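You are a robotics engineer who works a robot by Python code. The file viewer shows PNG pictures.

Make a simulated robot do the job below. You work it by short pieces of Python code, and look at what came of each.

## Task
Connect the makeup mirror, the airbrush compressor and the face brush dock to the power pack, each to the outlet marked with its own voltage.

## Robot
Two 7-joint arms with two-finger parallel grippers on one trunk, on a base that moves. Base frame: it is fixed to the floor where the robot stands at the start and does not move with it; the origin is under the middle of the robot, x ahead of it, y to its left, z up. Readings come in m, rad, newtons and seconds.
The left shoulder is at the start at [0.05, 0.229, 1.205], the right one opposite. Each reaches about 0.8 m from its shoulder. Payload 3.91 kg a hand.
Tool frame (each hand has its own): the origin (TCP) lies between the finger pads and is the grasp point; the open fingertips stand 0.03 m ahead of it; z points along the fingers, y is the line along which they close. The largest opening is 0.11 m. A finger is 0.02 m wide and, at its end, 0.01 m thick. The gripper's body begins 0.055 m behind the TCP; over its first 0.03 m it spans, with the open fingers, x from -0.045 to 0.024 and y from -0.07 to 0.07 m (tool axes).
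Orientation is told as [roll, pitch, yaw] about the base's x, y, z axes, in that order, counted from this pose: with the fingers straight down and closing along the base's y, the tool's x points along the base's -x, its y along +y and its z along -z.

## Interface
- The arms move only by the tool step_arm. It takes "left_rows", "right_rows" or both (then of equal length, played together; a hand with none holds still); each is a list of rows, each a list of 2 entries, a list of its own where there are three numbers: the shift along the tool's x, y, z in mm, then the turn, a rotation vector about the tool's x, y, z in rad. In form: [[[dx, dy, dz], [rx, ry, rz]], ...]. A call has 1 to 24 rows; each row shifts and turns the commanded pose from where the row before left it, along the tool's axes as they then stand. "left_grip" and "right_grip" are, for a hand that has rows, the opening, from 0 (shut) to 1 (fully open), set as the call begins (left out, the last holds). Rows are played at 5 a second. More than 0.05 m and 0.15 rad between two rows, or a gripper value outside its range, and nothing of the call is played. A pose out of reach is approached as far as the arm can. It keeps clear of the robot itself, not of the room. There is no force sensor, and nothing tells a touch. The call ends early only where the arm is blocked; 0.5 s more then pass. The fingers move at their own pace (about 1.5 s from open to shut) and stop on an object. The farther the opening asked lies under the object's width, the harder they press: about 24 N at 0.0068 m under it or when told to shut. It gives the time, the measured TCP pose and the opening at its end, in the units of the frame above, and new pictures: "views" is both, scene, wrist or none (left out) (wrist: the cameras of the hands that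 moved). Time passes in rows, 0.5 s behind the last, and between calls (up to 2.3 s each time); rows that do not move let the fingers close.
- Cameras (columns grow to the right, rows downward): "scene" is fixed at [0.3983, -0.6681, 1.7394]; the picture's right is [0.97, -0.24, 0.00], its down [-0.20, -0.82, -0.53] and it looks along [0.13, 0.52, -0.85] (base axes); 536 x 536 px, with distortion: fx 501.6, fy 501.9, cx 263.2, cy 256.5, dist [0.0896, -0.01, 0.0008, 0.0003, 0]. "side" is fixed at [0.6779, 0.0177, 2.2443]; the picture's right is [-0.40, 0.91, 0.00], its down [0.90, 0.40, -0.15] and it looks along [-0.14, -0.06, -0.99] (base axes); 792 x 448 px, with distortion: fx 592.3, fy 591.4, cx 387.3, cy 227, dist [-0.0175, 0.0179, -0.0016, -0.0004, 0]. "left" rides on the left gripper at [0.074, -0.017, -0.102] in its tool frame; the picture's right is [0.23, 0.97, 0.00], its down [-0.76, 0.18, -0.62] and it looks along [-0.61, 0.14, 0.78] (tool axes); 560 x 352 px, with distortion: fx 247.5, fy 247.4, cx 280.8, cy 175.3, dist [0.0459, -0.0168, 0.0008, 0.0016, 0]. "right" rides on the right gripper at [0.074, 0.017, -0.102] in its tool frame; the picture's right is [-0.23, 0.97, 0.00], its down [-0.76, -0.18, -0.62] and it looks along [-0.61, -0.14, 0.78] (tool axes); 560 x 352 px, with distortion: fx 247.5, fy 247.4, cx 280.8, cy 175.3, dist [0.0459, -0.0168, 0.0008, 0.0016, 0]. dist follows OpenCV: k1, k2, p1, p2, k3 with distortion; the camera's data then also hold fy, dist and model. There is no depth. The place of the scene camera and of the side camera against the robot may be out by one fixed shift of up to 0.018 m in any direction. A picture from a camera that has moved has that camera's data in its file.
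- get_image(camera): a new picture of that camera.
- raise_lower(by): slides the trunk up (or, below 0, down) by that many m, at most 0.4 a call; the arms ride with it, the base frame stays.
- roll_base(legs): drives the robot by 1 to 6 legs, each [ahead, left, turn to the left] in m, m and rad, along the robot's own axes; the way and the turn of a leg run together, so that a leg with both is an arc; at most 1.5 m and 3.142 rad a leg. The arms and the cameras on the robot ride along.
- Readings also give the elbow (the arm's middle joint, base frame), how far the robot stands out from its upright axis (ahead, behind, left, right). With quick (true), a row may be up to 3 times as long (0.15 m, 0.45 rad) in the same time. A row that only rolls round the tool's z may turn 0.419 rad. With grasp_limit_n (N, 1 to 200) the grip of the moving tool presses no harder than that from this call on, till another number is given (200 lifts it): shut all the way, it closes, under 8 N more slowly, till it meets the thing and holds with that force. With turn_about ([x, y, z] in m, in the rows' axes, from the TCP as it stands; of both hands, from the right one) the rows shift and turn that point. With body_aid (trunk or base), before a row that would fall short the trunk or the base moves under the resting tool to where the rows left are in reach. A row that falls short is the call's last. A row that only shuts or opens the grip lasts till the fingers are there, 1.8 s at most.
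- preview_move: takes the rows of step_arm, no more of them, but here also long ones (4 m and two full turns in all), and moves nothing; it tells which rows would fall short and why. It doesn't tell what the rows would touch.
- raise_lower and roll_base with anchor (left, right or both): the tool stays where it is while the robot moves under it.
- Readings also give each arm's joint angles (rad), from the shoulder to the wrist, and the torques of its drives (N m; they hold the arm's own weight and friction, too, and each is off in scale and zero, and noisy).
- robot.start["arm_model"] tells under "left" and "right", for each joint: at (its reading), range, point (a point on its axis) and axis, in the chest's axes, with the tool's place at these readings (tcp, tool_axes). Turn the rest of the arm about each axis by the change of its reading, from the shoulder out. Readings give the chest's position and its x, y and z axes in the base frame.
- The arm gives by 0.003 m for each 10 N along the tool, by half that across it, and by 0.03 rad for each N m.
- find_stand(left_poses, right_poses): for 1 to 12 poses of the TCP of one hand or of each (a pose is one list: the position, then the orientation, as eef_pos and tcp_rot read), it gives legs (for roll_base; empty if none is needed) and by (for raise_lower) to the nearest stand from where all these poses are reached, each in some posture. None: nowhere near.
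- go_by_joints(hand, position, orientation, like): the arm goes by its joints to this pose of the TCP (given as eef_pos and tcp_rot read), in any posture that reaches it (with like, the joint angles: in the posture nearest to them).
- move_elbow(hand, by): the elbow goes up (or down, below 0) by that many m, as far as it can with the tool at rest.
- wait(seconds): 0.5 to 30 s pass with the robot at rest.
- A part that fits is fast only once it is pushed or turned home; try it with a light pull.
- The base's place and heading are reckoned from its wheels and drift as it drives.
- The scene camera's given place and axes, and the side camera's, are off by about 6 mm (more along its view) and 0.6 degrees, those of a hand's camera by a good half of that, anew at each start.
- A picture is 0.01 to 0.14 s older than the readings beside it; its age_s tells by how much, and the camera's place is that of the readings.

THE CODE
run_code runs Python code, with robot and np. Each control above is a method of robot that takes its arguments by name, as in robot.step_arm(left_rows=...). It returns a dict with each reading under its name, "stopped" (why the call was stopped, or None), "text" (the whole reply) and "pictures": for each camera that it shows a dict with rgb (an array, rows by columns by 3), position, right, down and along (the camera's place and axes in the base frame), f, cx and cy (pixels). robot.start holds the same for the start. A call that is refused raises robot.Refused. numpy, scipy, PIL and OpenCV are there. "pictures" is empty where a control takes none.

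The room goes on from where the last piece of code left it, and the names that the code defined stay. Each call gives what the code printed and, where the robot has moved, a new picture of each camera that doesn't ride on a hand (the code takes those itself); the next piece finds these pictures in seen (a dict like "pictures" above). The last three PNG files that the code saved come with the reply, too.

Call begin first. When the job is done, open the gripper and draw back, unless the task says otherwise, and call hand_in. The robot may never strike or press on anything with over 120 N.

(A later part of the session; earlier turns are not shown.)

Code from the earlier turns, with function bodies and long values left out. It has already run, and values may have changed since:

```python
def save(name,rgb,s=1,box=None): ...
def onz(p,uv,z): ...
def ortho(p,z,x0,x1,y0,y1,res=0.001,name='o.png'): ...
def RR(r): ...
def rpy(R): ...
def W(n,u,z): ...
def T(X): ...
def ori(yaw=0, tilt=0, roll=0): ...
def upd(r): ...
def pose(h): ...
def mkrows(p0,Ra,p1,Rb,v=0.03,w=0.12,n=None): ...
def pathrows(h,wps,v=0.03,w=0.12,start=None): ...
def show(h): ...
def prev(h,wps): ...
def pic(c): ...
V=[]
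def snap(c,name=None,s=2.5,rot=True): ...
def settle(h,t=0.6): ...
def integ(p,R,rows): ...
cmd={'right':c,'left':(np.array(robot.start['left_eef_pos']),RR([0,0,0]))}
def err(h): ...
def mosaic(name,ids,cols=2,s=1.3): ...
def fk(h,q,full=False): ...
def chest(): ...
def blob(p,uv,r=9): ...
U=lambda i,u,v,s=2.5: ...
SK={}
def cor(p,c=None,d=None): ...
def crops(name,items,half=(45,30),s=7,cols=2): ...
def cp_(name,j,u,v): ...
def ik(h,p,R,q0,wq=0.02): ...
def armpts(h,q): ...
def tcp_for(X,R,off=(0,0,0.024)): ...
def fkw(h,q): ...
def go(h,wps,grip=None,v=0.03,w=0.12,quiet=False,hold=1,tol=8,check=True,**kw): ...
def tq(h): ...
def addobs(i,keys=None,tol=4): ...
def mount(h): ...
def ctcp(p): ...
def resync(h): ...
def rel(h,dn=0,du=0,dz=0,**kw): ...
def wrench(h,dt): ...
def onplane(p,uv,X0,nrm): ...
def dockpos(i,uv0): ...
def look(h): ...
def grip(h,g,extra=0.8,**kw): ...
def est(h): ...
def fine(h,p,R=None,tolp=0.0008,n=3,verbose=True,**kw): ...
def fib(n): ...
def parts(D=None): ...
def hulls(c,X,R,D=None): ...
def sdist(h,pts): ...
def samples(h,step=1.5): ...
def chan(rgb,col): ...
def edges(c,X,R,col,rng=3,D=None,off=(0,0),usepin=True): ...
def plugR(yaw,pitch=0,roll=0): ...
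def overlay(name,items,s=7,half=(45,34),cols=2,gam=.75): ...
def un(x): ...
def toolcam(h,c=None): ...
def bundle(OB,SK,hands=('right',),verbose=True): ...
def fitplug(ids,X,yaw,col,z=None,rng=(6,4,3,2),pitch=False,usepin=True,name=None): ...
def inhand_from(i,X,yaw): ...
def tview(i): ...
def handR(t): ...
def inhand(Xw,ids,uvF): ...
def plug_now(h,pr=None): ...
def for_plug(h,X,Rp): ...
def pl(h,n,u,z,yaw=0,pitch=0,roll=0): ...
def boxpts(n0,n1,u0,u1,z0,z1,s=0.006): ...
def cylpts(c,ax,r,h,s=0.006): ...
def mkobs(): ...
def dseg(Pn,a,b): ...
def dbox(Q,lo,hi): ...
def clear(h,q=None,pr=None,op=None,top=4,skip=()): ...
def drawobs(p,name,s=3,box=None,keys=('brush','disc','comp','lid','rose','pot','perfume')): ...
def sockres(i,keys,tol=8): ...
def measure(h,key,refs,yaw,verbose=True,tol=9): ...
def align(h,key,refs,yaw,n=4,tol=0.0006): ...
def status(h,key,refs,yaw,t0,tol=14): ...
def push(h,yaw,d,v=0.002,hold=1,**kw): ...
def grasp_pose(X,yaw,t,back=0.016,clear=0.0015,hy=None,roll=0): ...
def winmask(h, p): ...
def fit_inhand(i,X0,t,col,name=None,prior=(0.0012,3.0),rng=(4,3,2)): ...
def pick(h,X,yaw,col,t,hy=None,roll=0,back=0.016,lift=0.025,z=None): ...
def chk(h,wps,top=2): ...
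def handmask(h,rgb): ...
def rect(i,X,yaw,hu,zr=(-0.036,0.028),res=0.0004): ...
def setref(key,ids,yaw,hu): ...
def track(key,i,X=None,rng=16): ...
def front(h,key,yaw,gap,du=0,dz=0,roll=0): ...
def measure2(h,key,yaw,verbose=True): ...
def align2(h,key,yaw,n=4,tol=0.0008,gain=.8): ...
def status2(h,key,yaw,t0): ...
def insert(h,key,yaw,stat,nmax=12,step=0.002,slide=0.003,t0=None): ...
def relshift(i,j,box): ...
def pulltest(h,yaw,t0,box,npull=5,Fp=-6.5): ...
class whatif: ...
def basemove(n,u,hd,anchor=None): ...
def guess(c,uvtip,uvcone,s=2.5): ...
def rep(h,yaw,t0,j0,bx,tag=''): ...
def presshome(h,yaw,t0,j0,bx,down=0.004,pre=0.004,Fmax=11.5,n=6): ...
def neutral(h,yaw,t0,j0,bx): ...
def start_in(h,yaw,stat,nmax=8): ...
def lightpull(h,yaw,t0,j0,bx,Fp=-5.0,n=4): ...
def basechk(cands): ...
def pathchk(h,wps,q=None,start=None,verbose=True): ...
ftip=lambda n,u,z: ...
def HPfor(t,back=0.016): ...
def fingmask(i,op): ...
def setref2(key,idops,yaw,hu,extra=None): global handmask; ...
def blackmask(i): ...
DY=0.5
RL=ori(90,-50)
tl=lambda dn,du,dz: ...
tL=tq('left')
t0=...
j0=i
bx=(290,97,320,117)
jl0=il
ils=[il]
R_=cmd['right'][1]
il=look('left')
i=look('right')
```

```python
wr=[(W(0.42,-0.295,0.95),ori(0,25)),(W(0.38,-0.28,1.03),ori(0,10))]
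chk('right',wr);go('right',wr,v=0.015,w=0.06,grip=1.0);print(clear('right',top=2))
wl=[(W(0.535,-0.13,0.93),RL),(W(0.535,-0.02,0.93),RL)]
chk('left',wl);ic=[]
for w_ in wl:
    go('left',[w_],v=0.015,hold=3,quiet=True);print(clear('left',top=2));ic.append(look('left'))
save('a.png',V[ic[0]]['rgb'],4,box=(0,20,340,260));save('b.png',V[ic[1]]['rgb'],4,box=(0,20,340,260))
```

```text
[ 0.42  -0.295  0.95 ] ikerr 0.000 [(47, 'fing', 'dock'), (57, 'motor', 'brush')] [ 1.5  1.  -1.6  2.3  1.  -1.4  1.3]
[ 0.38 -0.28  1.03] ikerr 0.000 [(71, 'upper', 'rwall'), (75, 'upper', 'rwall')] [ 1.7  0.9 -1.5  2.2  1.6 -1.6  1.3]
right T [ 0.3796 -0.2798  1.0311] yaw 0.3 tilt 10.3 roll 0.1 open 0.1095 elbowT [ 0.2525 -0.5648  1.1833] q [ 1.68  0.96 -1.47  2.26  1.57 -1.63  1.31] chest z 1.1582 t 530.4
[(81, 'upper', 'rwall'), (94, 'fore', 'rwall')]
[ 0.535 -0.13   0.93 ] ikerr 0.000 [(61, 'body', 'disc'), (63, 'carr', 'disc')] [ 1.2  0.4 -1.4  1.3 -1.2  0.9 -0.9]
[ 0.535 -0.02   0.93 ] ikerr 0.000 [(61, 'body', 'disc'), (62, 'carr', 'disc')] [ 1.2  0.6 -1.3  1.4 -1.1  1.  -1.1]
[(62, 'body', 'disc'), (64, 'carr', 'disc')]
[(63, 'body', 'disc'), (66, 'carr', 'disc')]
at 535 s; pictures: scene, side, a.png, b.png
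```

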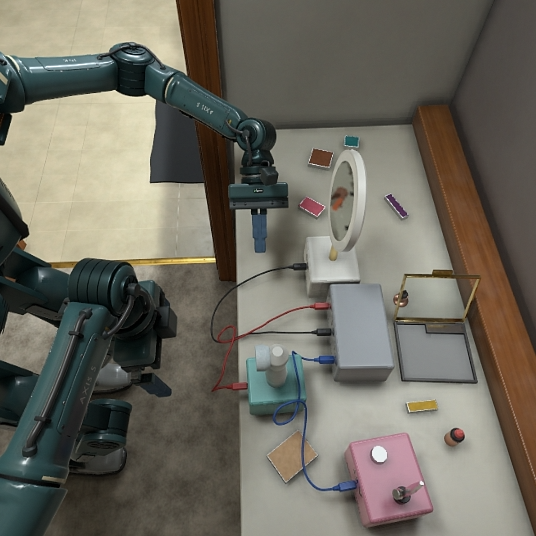

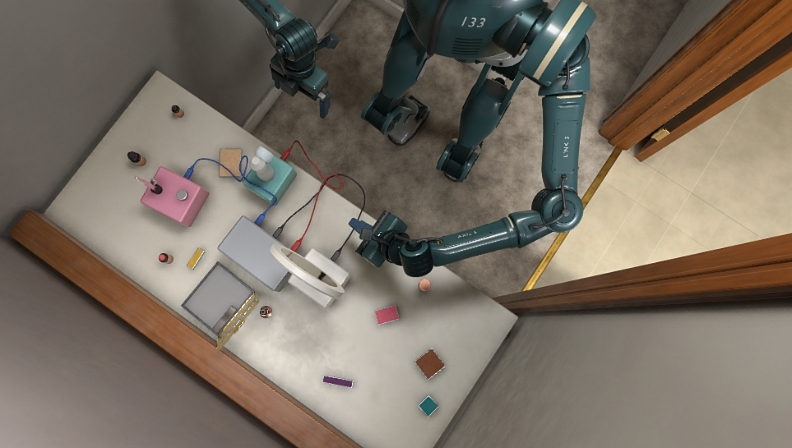

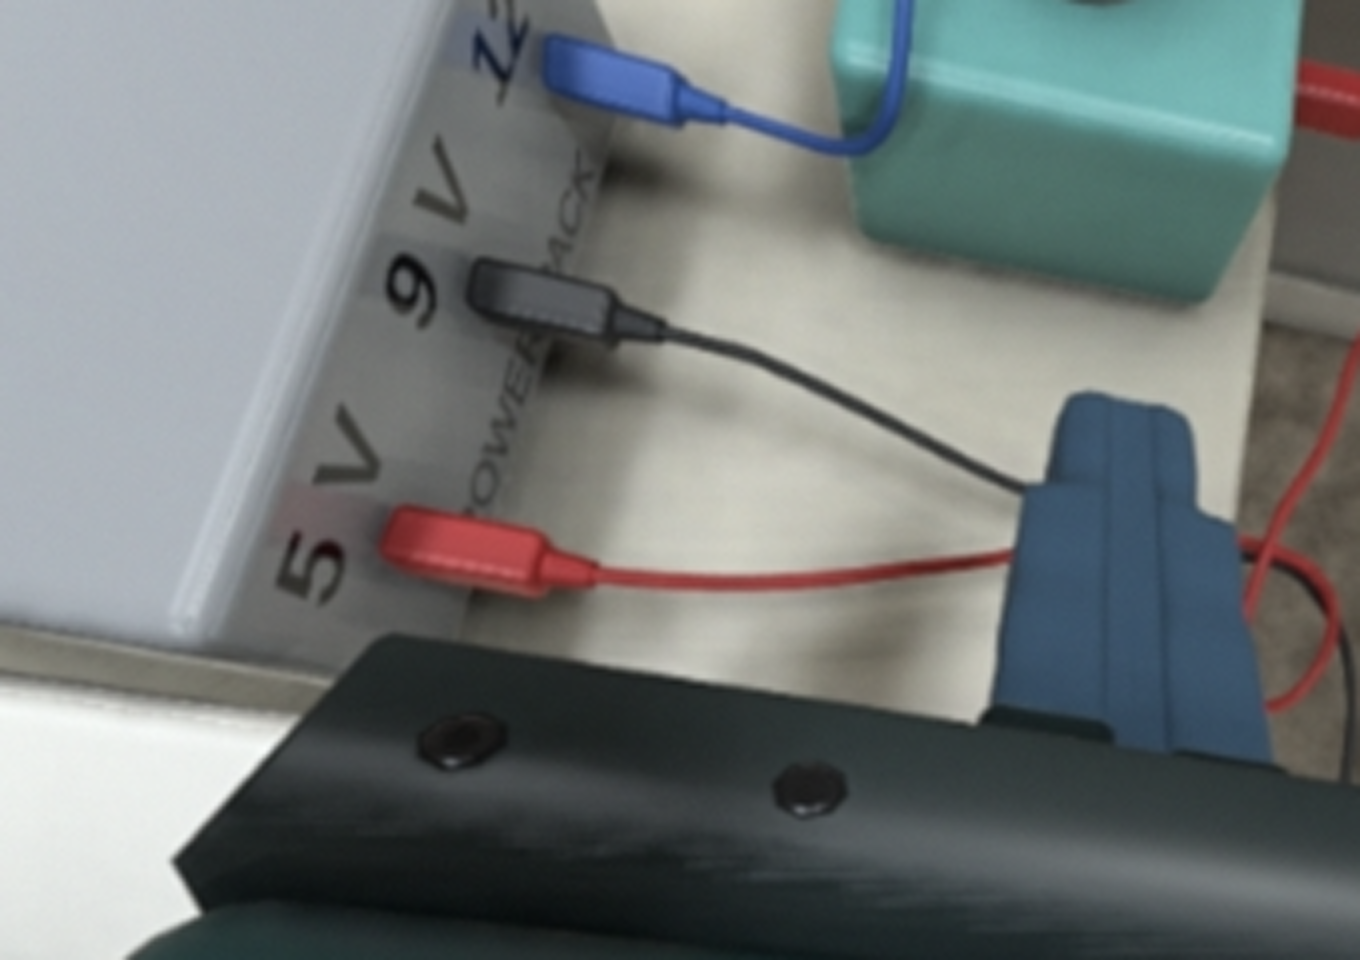

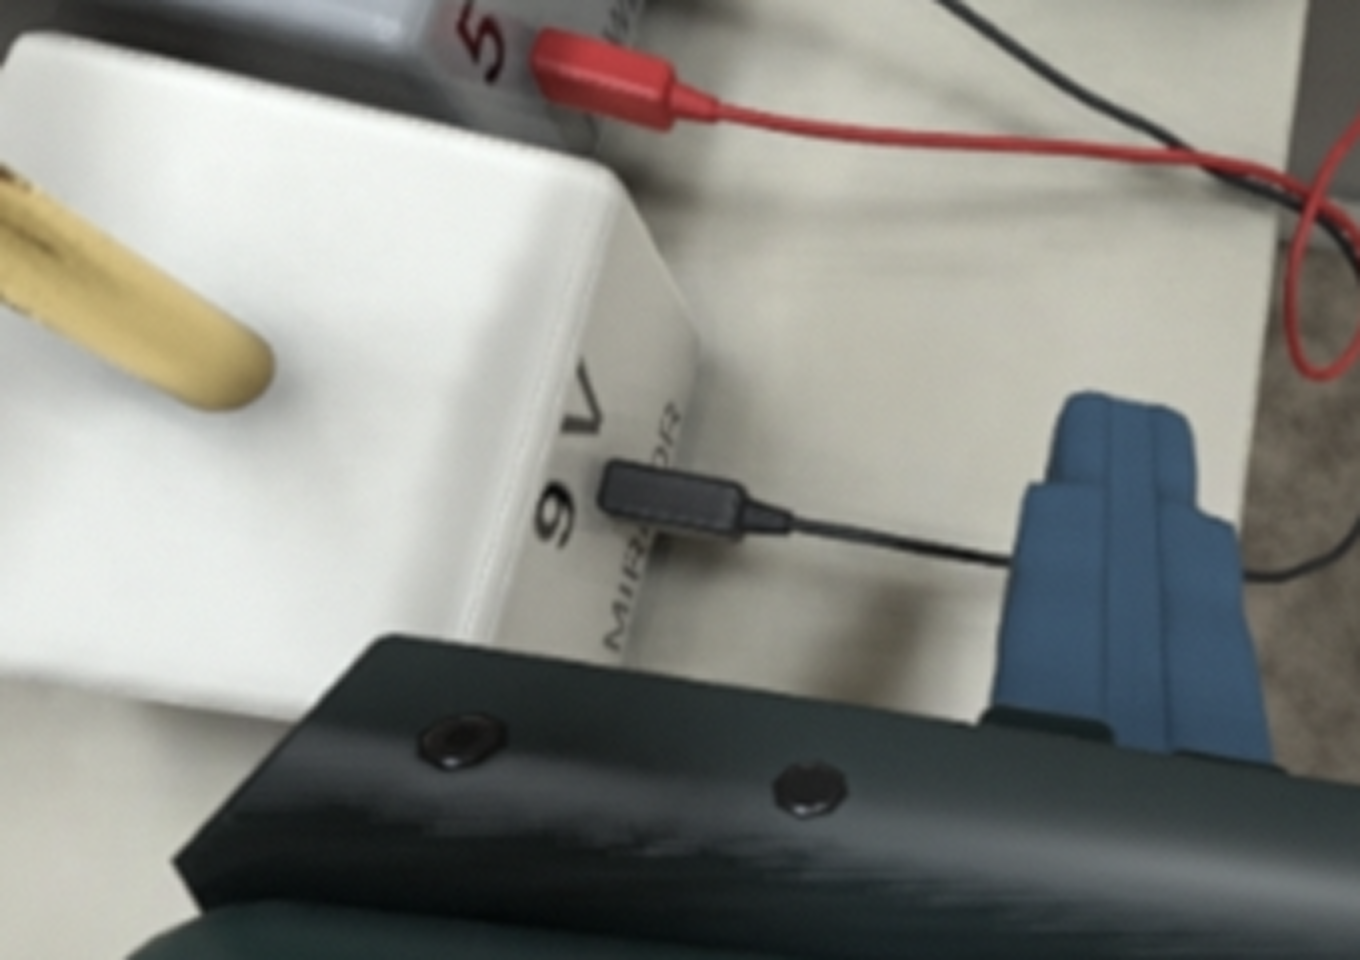

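```python
wl=[(W(0.46,0.03,1.0),ori(55,-20)),(W(0.34,0.08,1.05),ori(10,3))]
chk('left',wl)
for w_ in wl: go('left',[w_],v=0.02,w=0.1,hold=1,quiet=True);print(clear('left',top=2))
grip('left',1.0,extra=2.0)
show('left');show('right')
a=pic('scene');b=pic('side')
print(robot.start['pictures'].keys())
S0=robot.start['pictures'];
a0=S0['scene']['rgb'];b0=S0['side']['rgb']
save('a.png',np.hstack([a0[110:536,200:536],a['rgb'][110:536,200:536]]),2.3)
save('b.png',np.vstack([b0[70:448,50:530],b['rgb'][70:448,50:530]]),2)
save('c.png',((a0.astype(float)+a['rgb'])/2).astype(np.uint8),3,box=(200,110,536,536))
```

```text
[0.46 0.03 1.  ] ikerr 0.000 [(52, 'upper', 'lwall'), (54, 'upper', 'lwall')] [ 1.5  0.7 -1.4  1.6 -1.3  1.6 -1.2]
[0.34 0.08 1.05] ikerr 0.000 [(49, 'upper', 'lwall'), (50, 'upper', 'lwall')] [ 1.7  0.9 -1.4  2.3 -1.4  1.8 -1.6]
[(52, 'upper', 'lwall'), (65, 'fore', 'lwall')]
[(64, 'upper', 'lwall'), (77, 'fore', 'lwall')]
grip 1.0 t 540.7 0.1098 -> 0.1098
left T [0.3404 0.0766 1.0476] yaw 10.2 tilt 3.2 roll -0.3 open 0.1098 elbowT [0.255  0.3621 1.1859] q [ 1.69  0.89 -1.39  2.26 -1.39  1.73 -1.59] chest z 1.1584 t 542.7
right T [ 0.3797 -0.28    1.03  ] yaw 0.3 tilt 10.3 roll 0.1 open 0.1095 elbowT [ 0.2545 -0.5673  1.1814] q [ 1.7   0.96 -1.48  2.26  1.58 -1.62  1.31] chest z 1.1584 t 542.7
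dict_keys(['scene', 'right', 'left', 'side'])
at 543 s; pictures: scene, side, a.png, b.png, c.png
```

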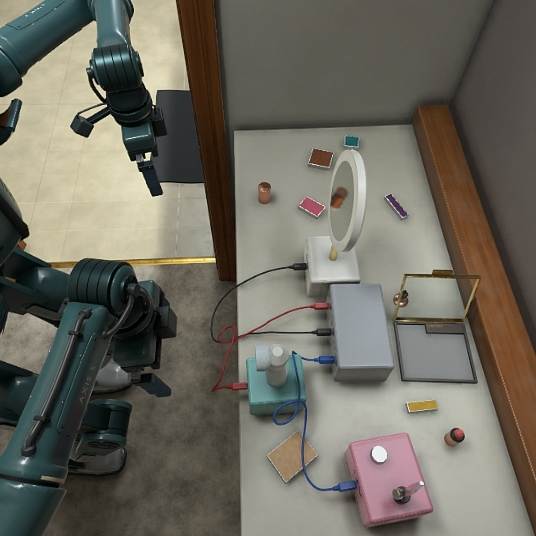

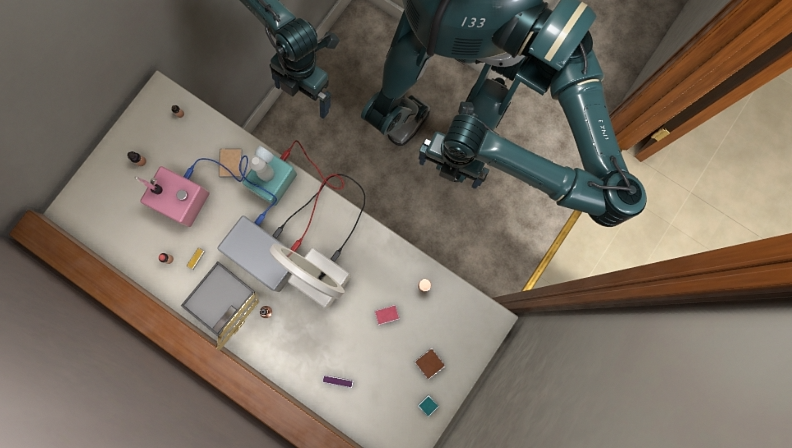

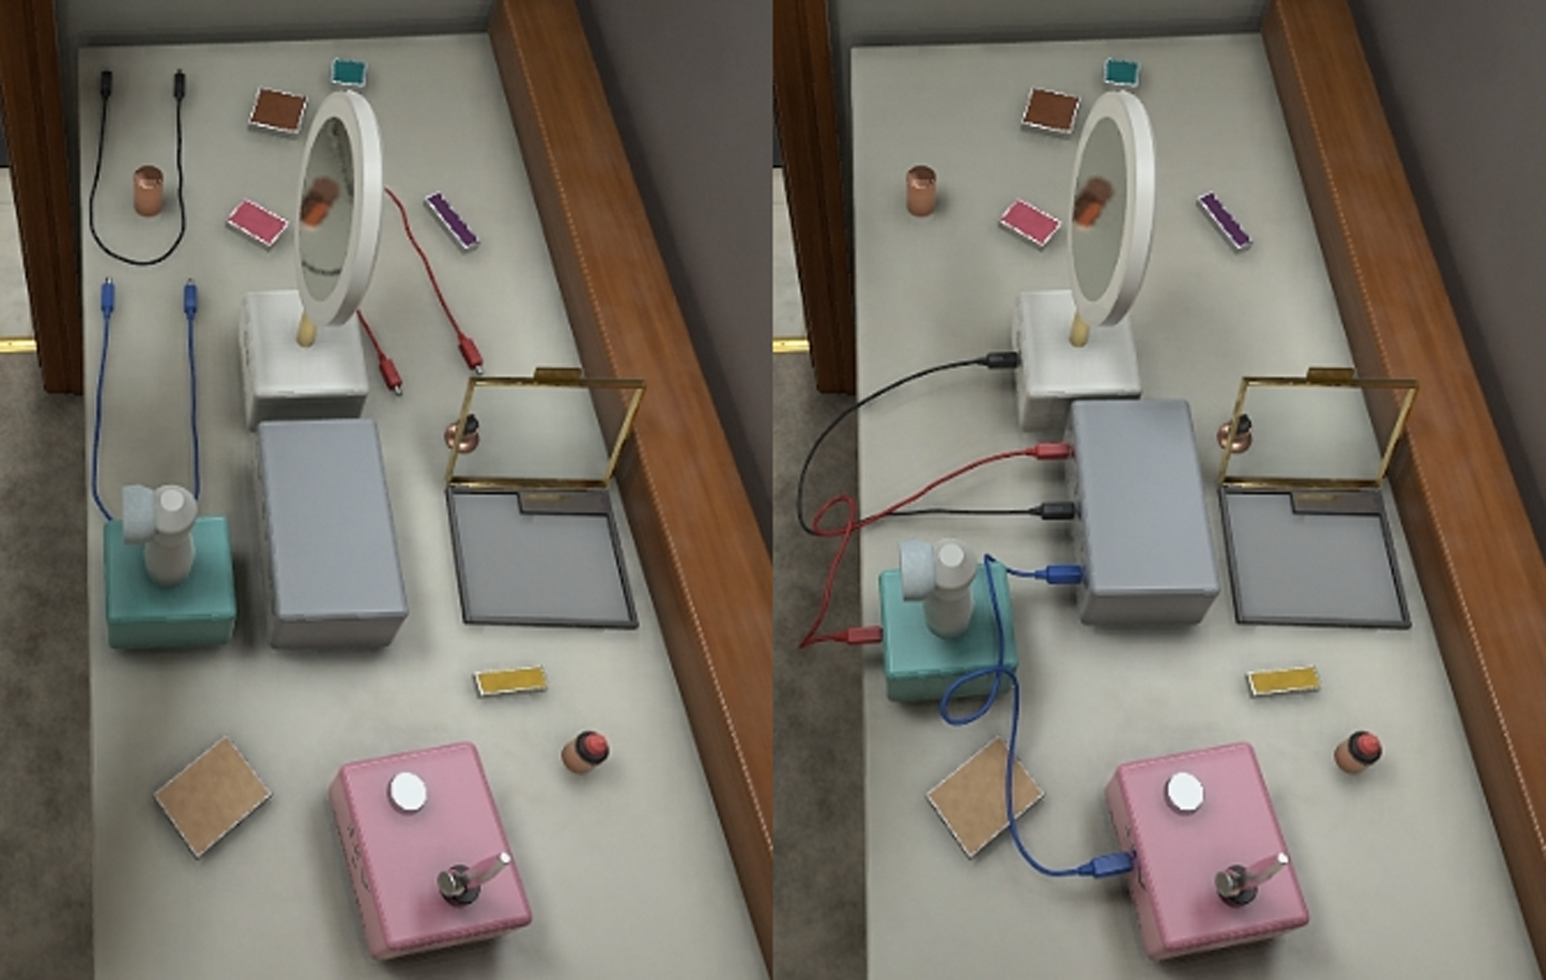

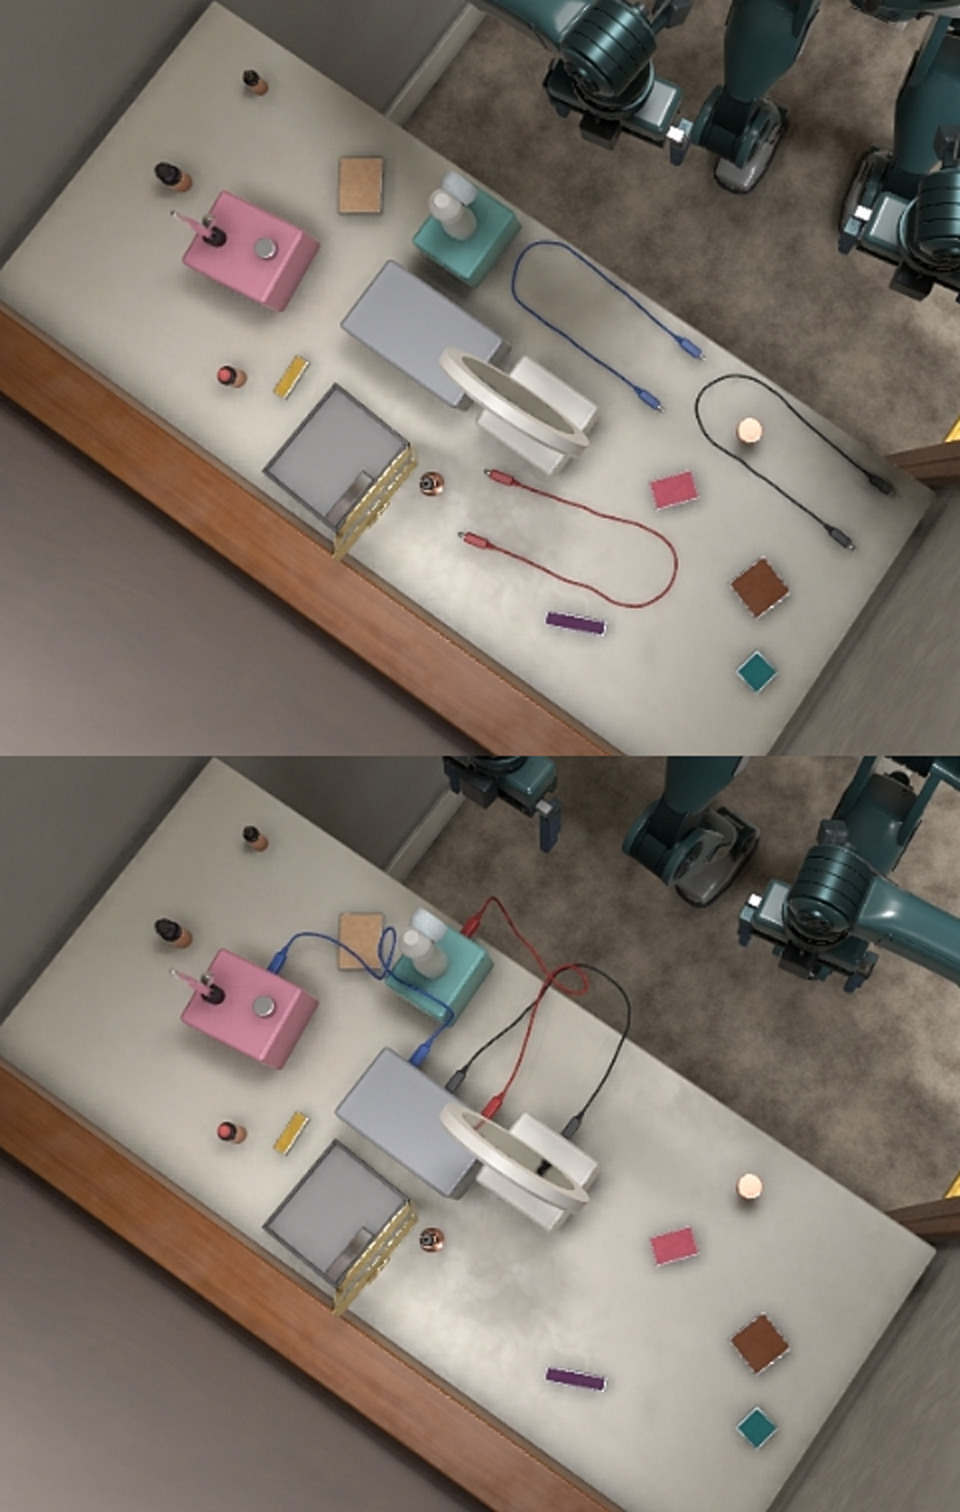

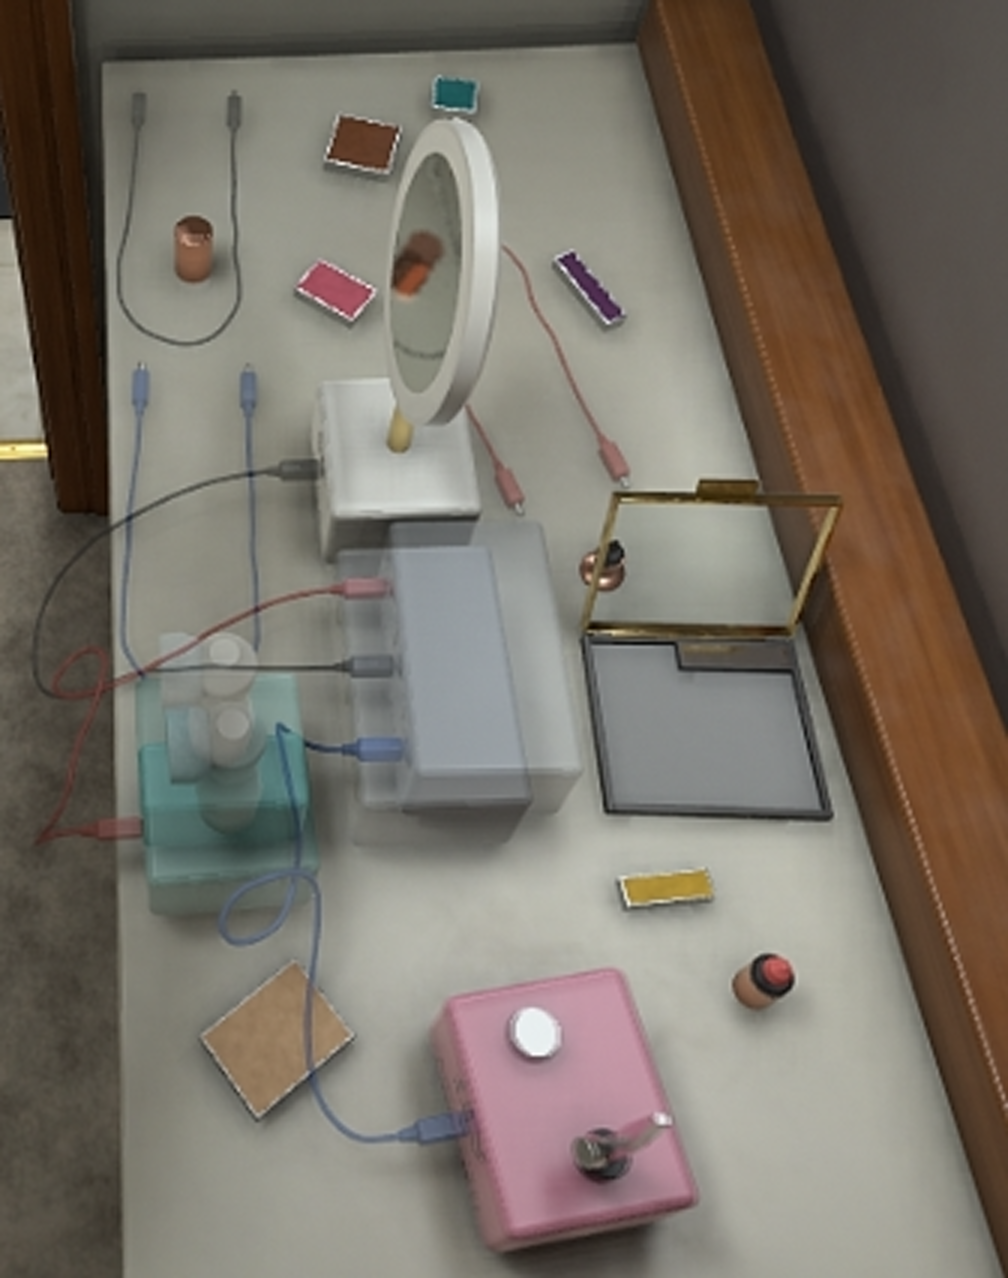

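```python
f=lambda uv,z:T(onz(a,(200+(uv[0]+.5)/3-.5,110+(uv[1]+.5)/3-.5),z))
print('brush top',f((225,651),.99)-f((231,724),.99),np.linalg.norm(f((225,651),.99)-f((231,724),.99)))
for p0,p1 in[((340,550),(393,523)),((488,547),(541,523)),((530,797),(581,768)),((365,803),(416,770))]:
    d=f(p1,.88)-f(p0,.88);print('pack corner',d,np.linalg.norm(d))
g=lambda uv,z:T(onz(b,(50+uv[0]/2,70+uv[1]/2),z))
print('side dock',np.linalg.norm(g((437,199),.99)-g((410,938-756),.99)),'side pack',np.linalg.norm(g((341,325),.88)-g((335,1112-756),.88)))
print('hand cam: dock',T(SK['dock'])[:2]-[0.4983,-0.2434],'pack',T(SK['p9'])[:2]-[0.6278,-0.2069])
wr=[(W(0.43,-0.36,1.03),ori(-10,25))]
chk('right',wr)
save('b.png',a['rgb'],10,box=(310,455,390,515))
i=look('right');save('a.png',V[i]['rgb'],2.5)
```

```text
brush top [-0.0003  0.0415  0.    ] 0.0414830170784646
pack corner [0.0366 0.0179 0.    ] 0.04072395294292519
pack corner [ 0.037   0.0157 -0.    ] 0.04017671031909723
pack corner [0.0329 0.0159 0.    ] 0.03656187412046467
pack corner [0.0324 0.0181 0.    ] 0.03714282585095287
side dock 0.03552425815263593 side pack 0.03677792157203226
hand cam: dock [ 0.0027 -0.0408] pack [0.0348 0.0184]
[ 0.43 -0.36  1.03] ikerr 0.000 [(43, 'upper', 'rwall'), (50, 'fing', 'brush')] [ 1.7  1.2 -1.5  2.3  1.3 -1.5  1.3]
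at 543 s; pictures: b.png, a.png
```

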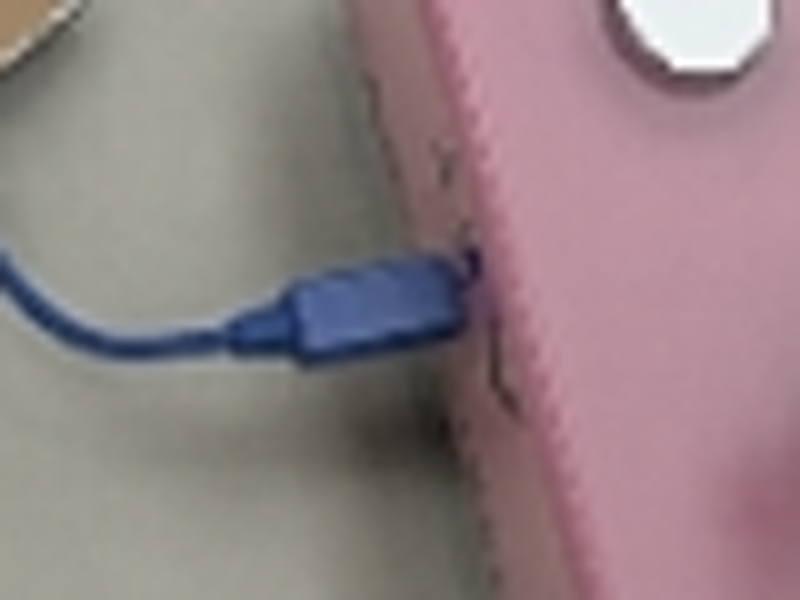

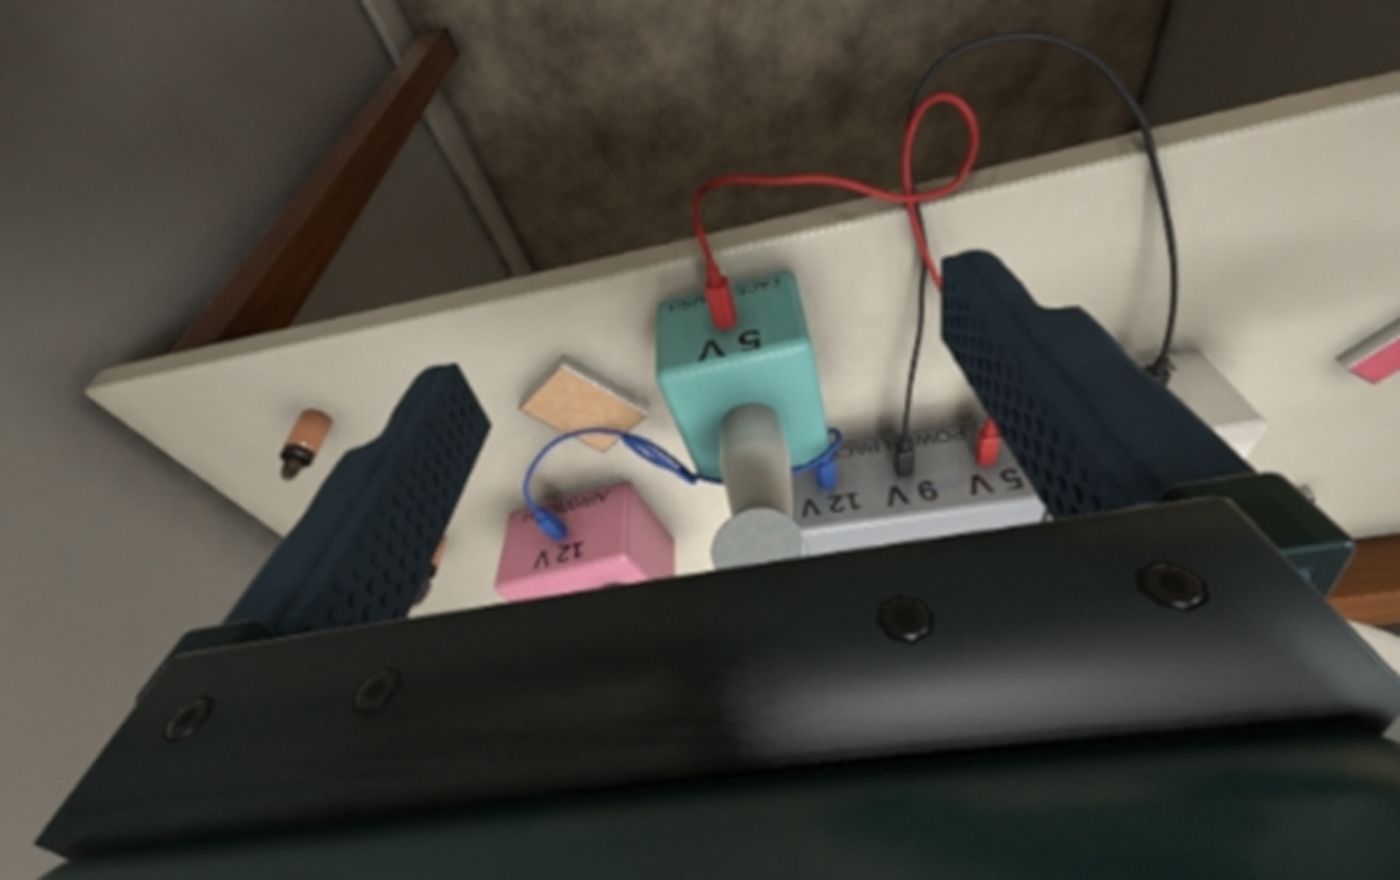

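Request:
hand_in()

```text
Handed in.
```

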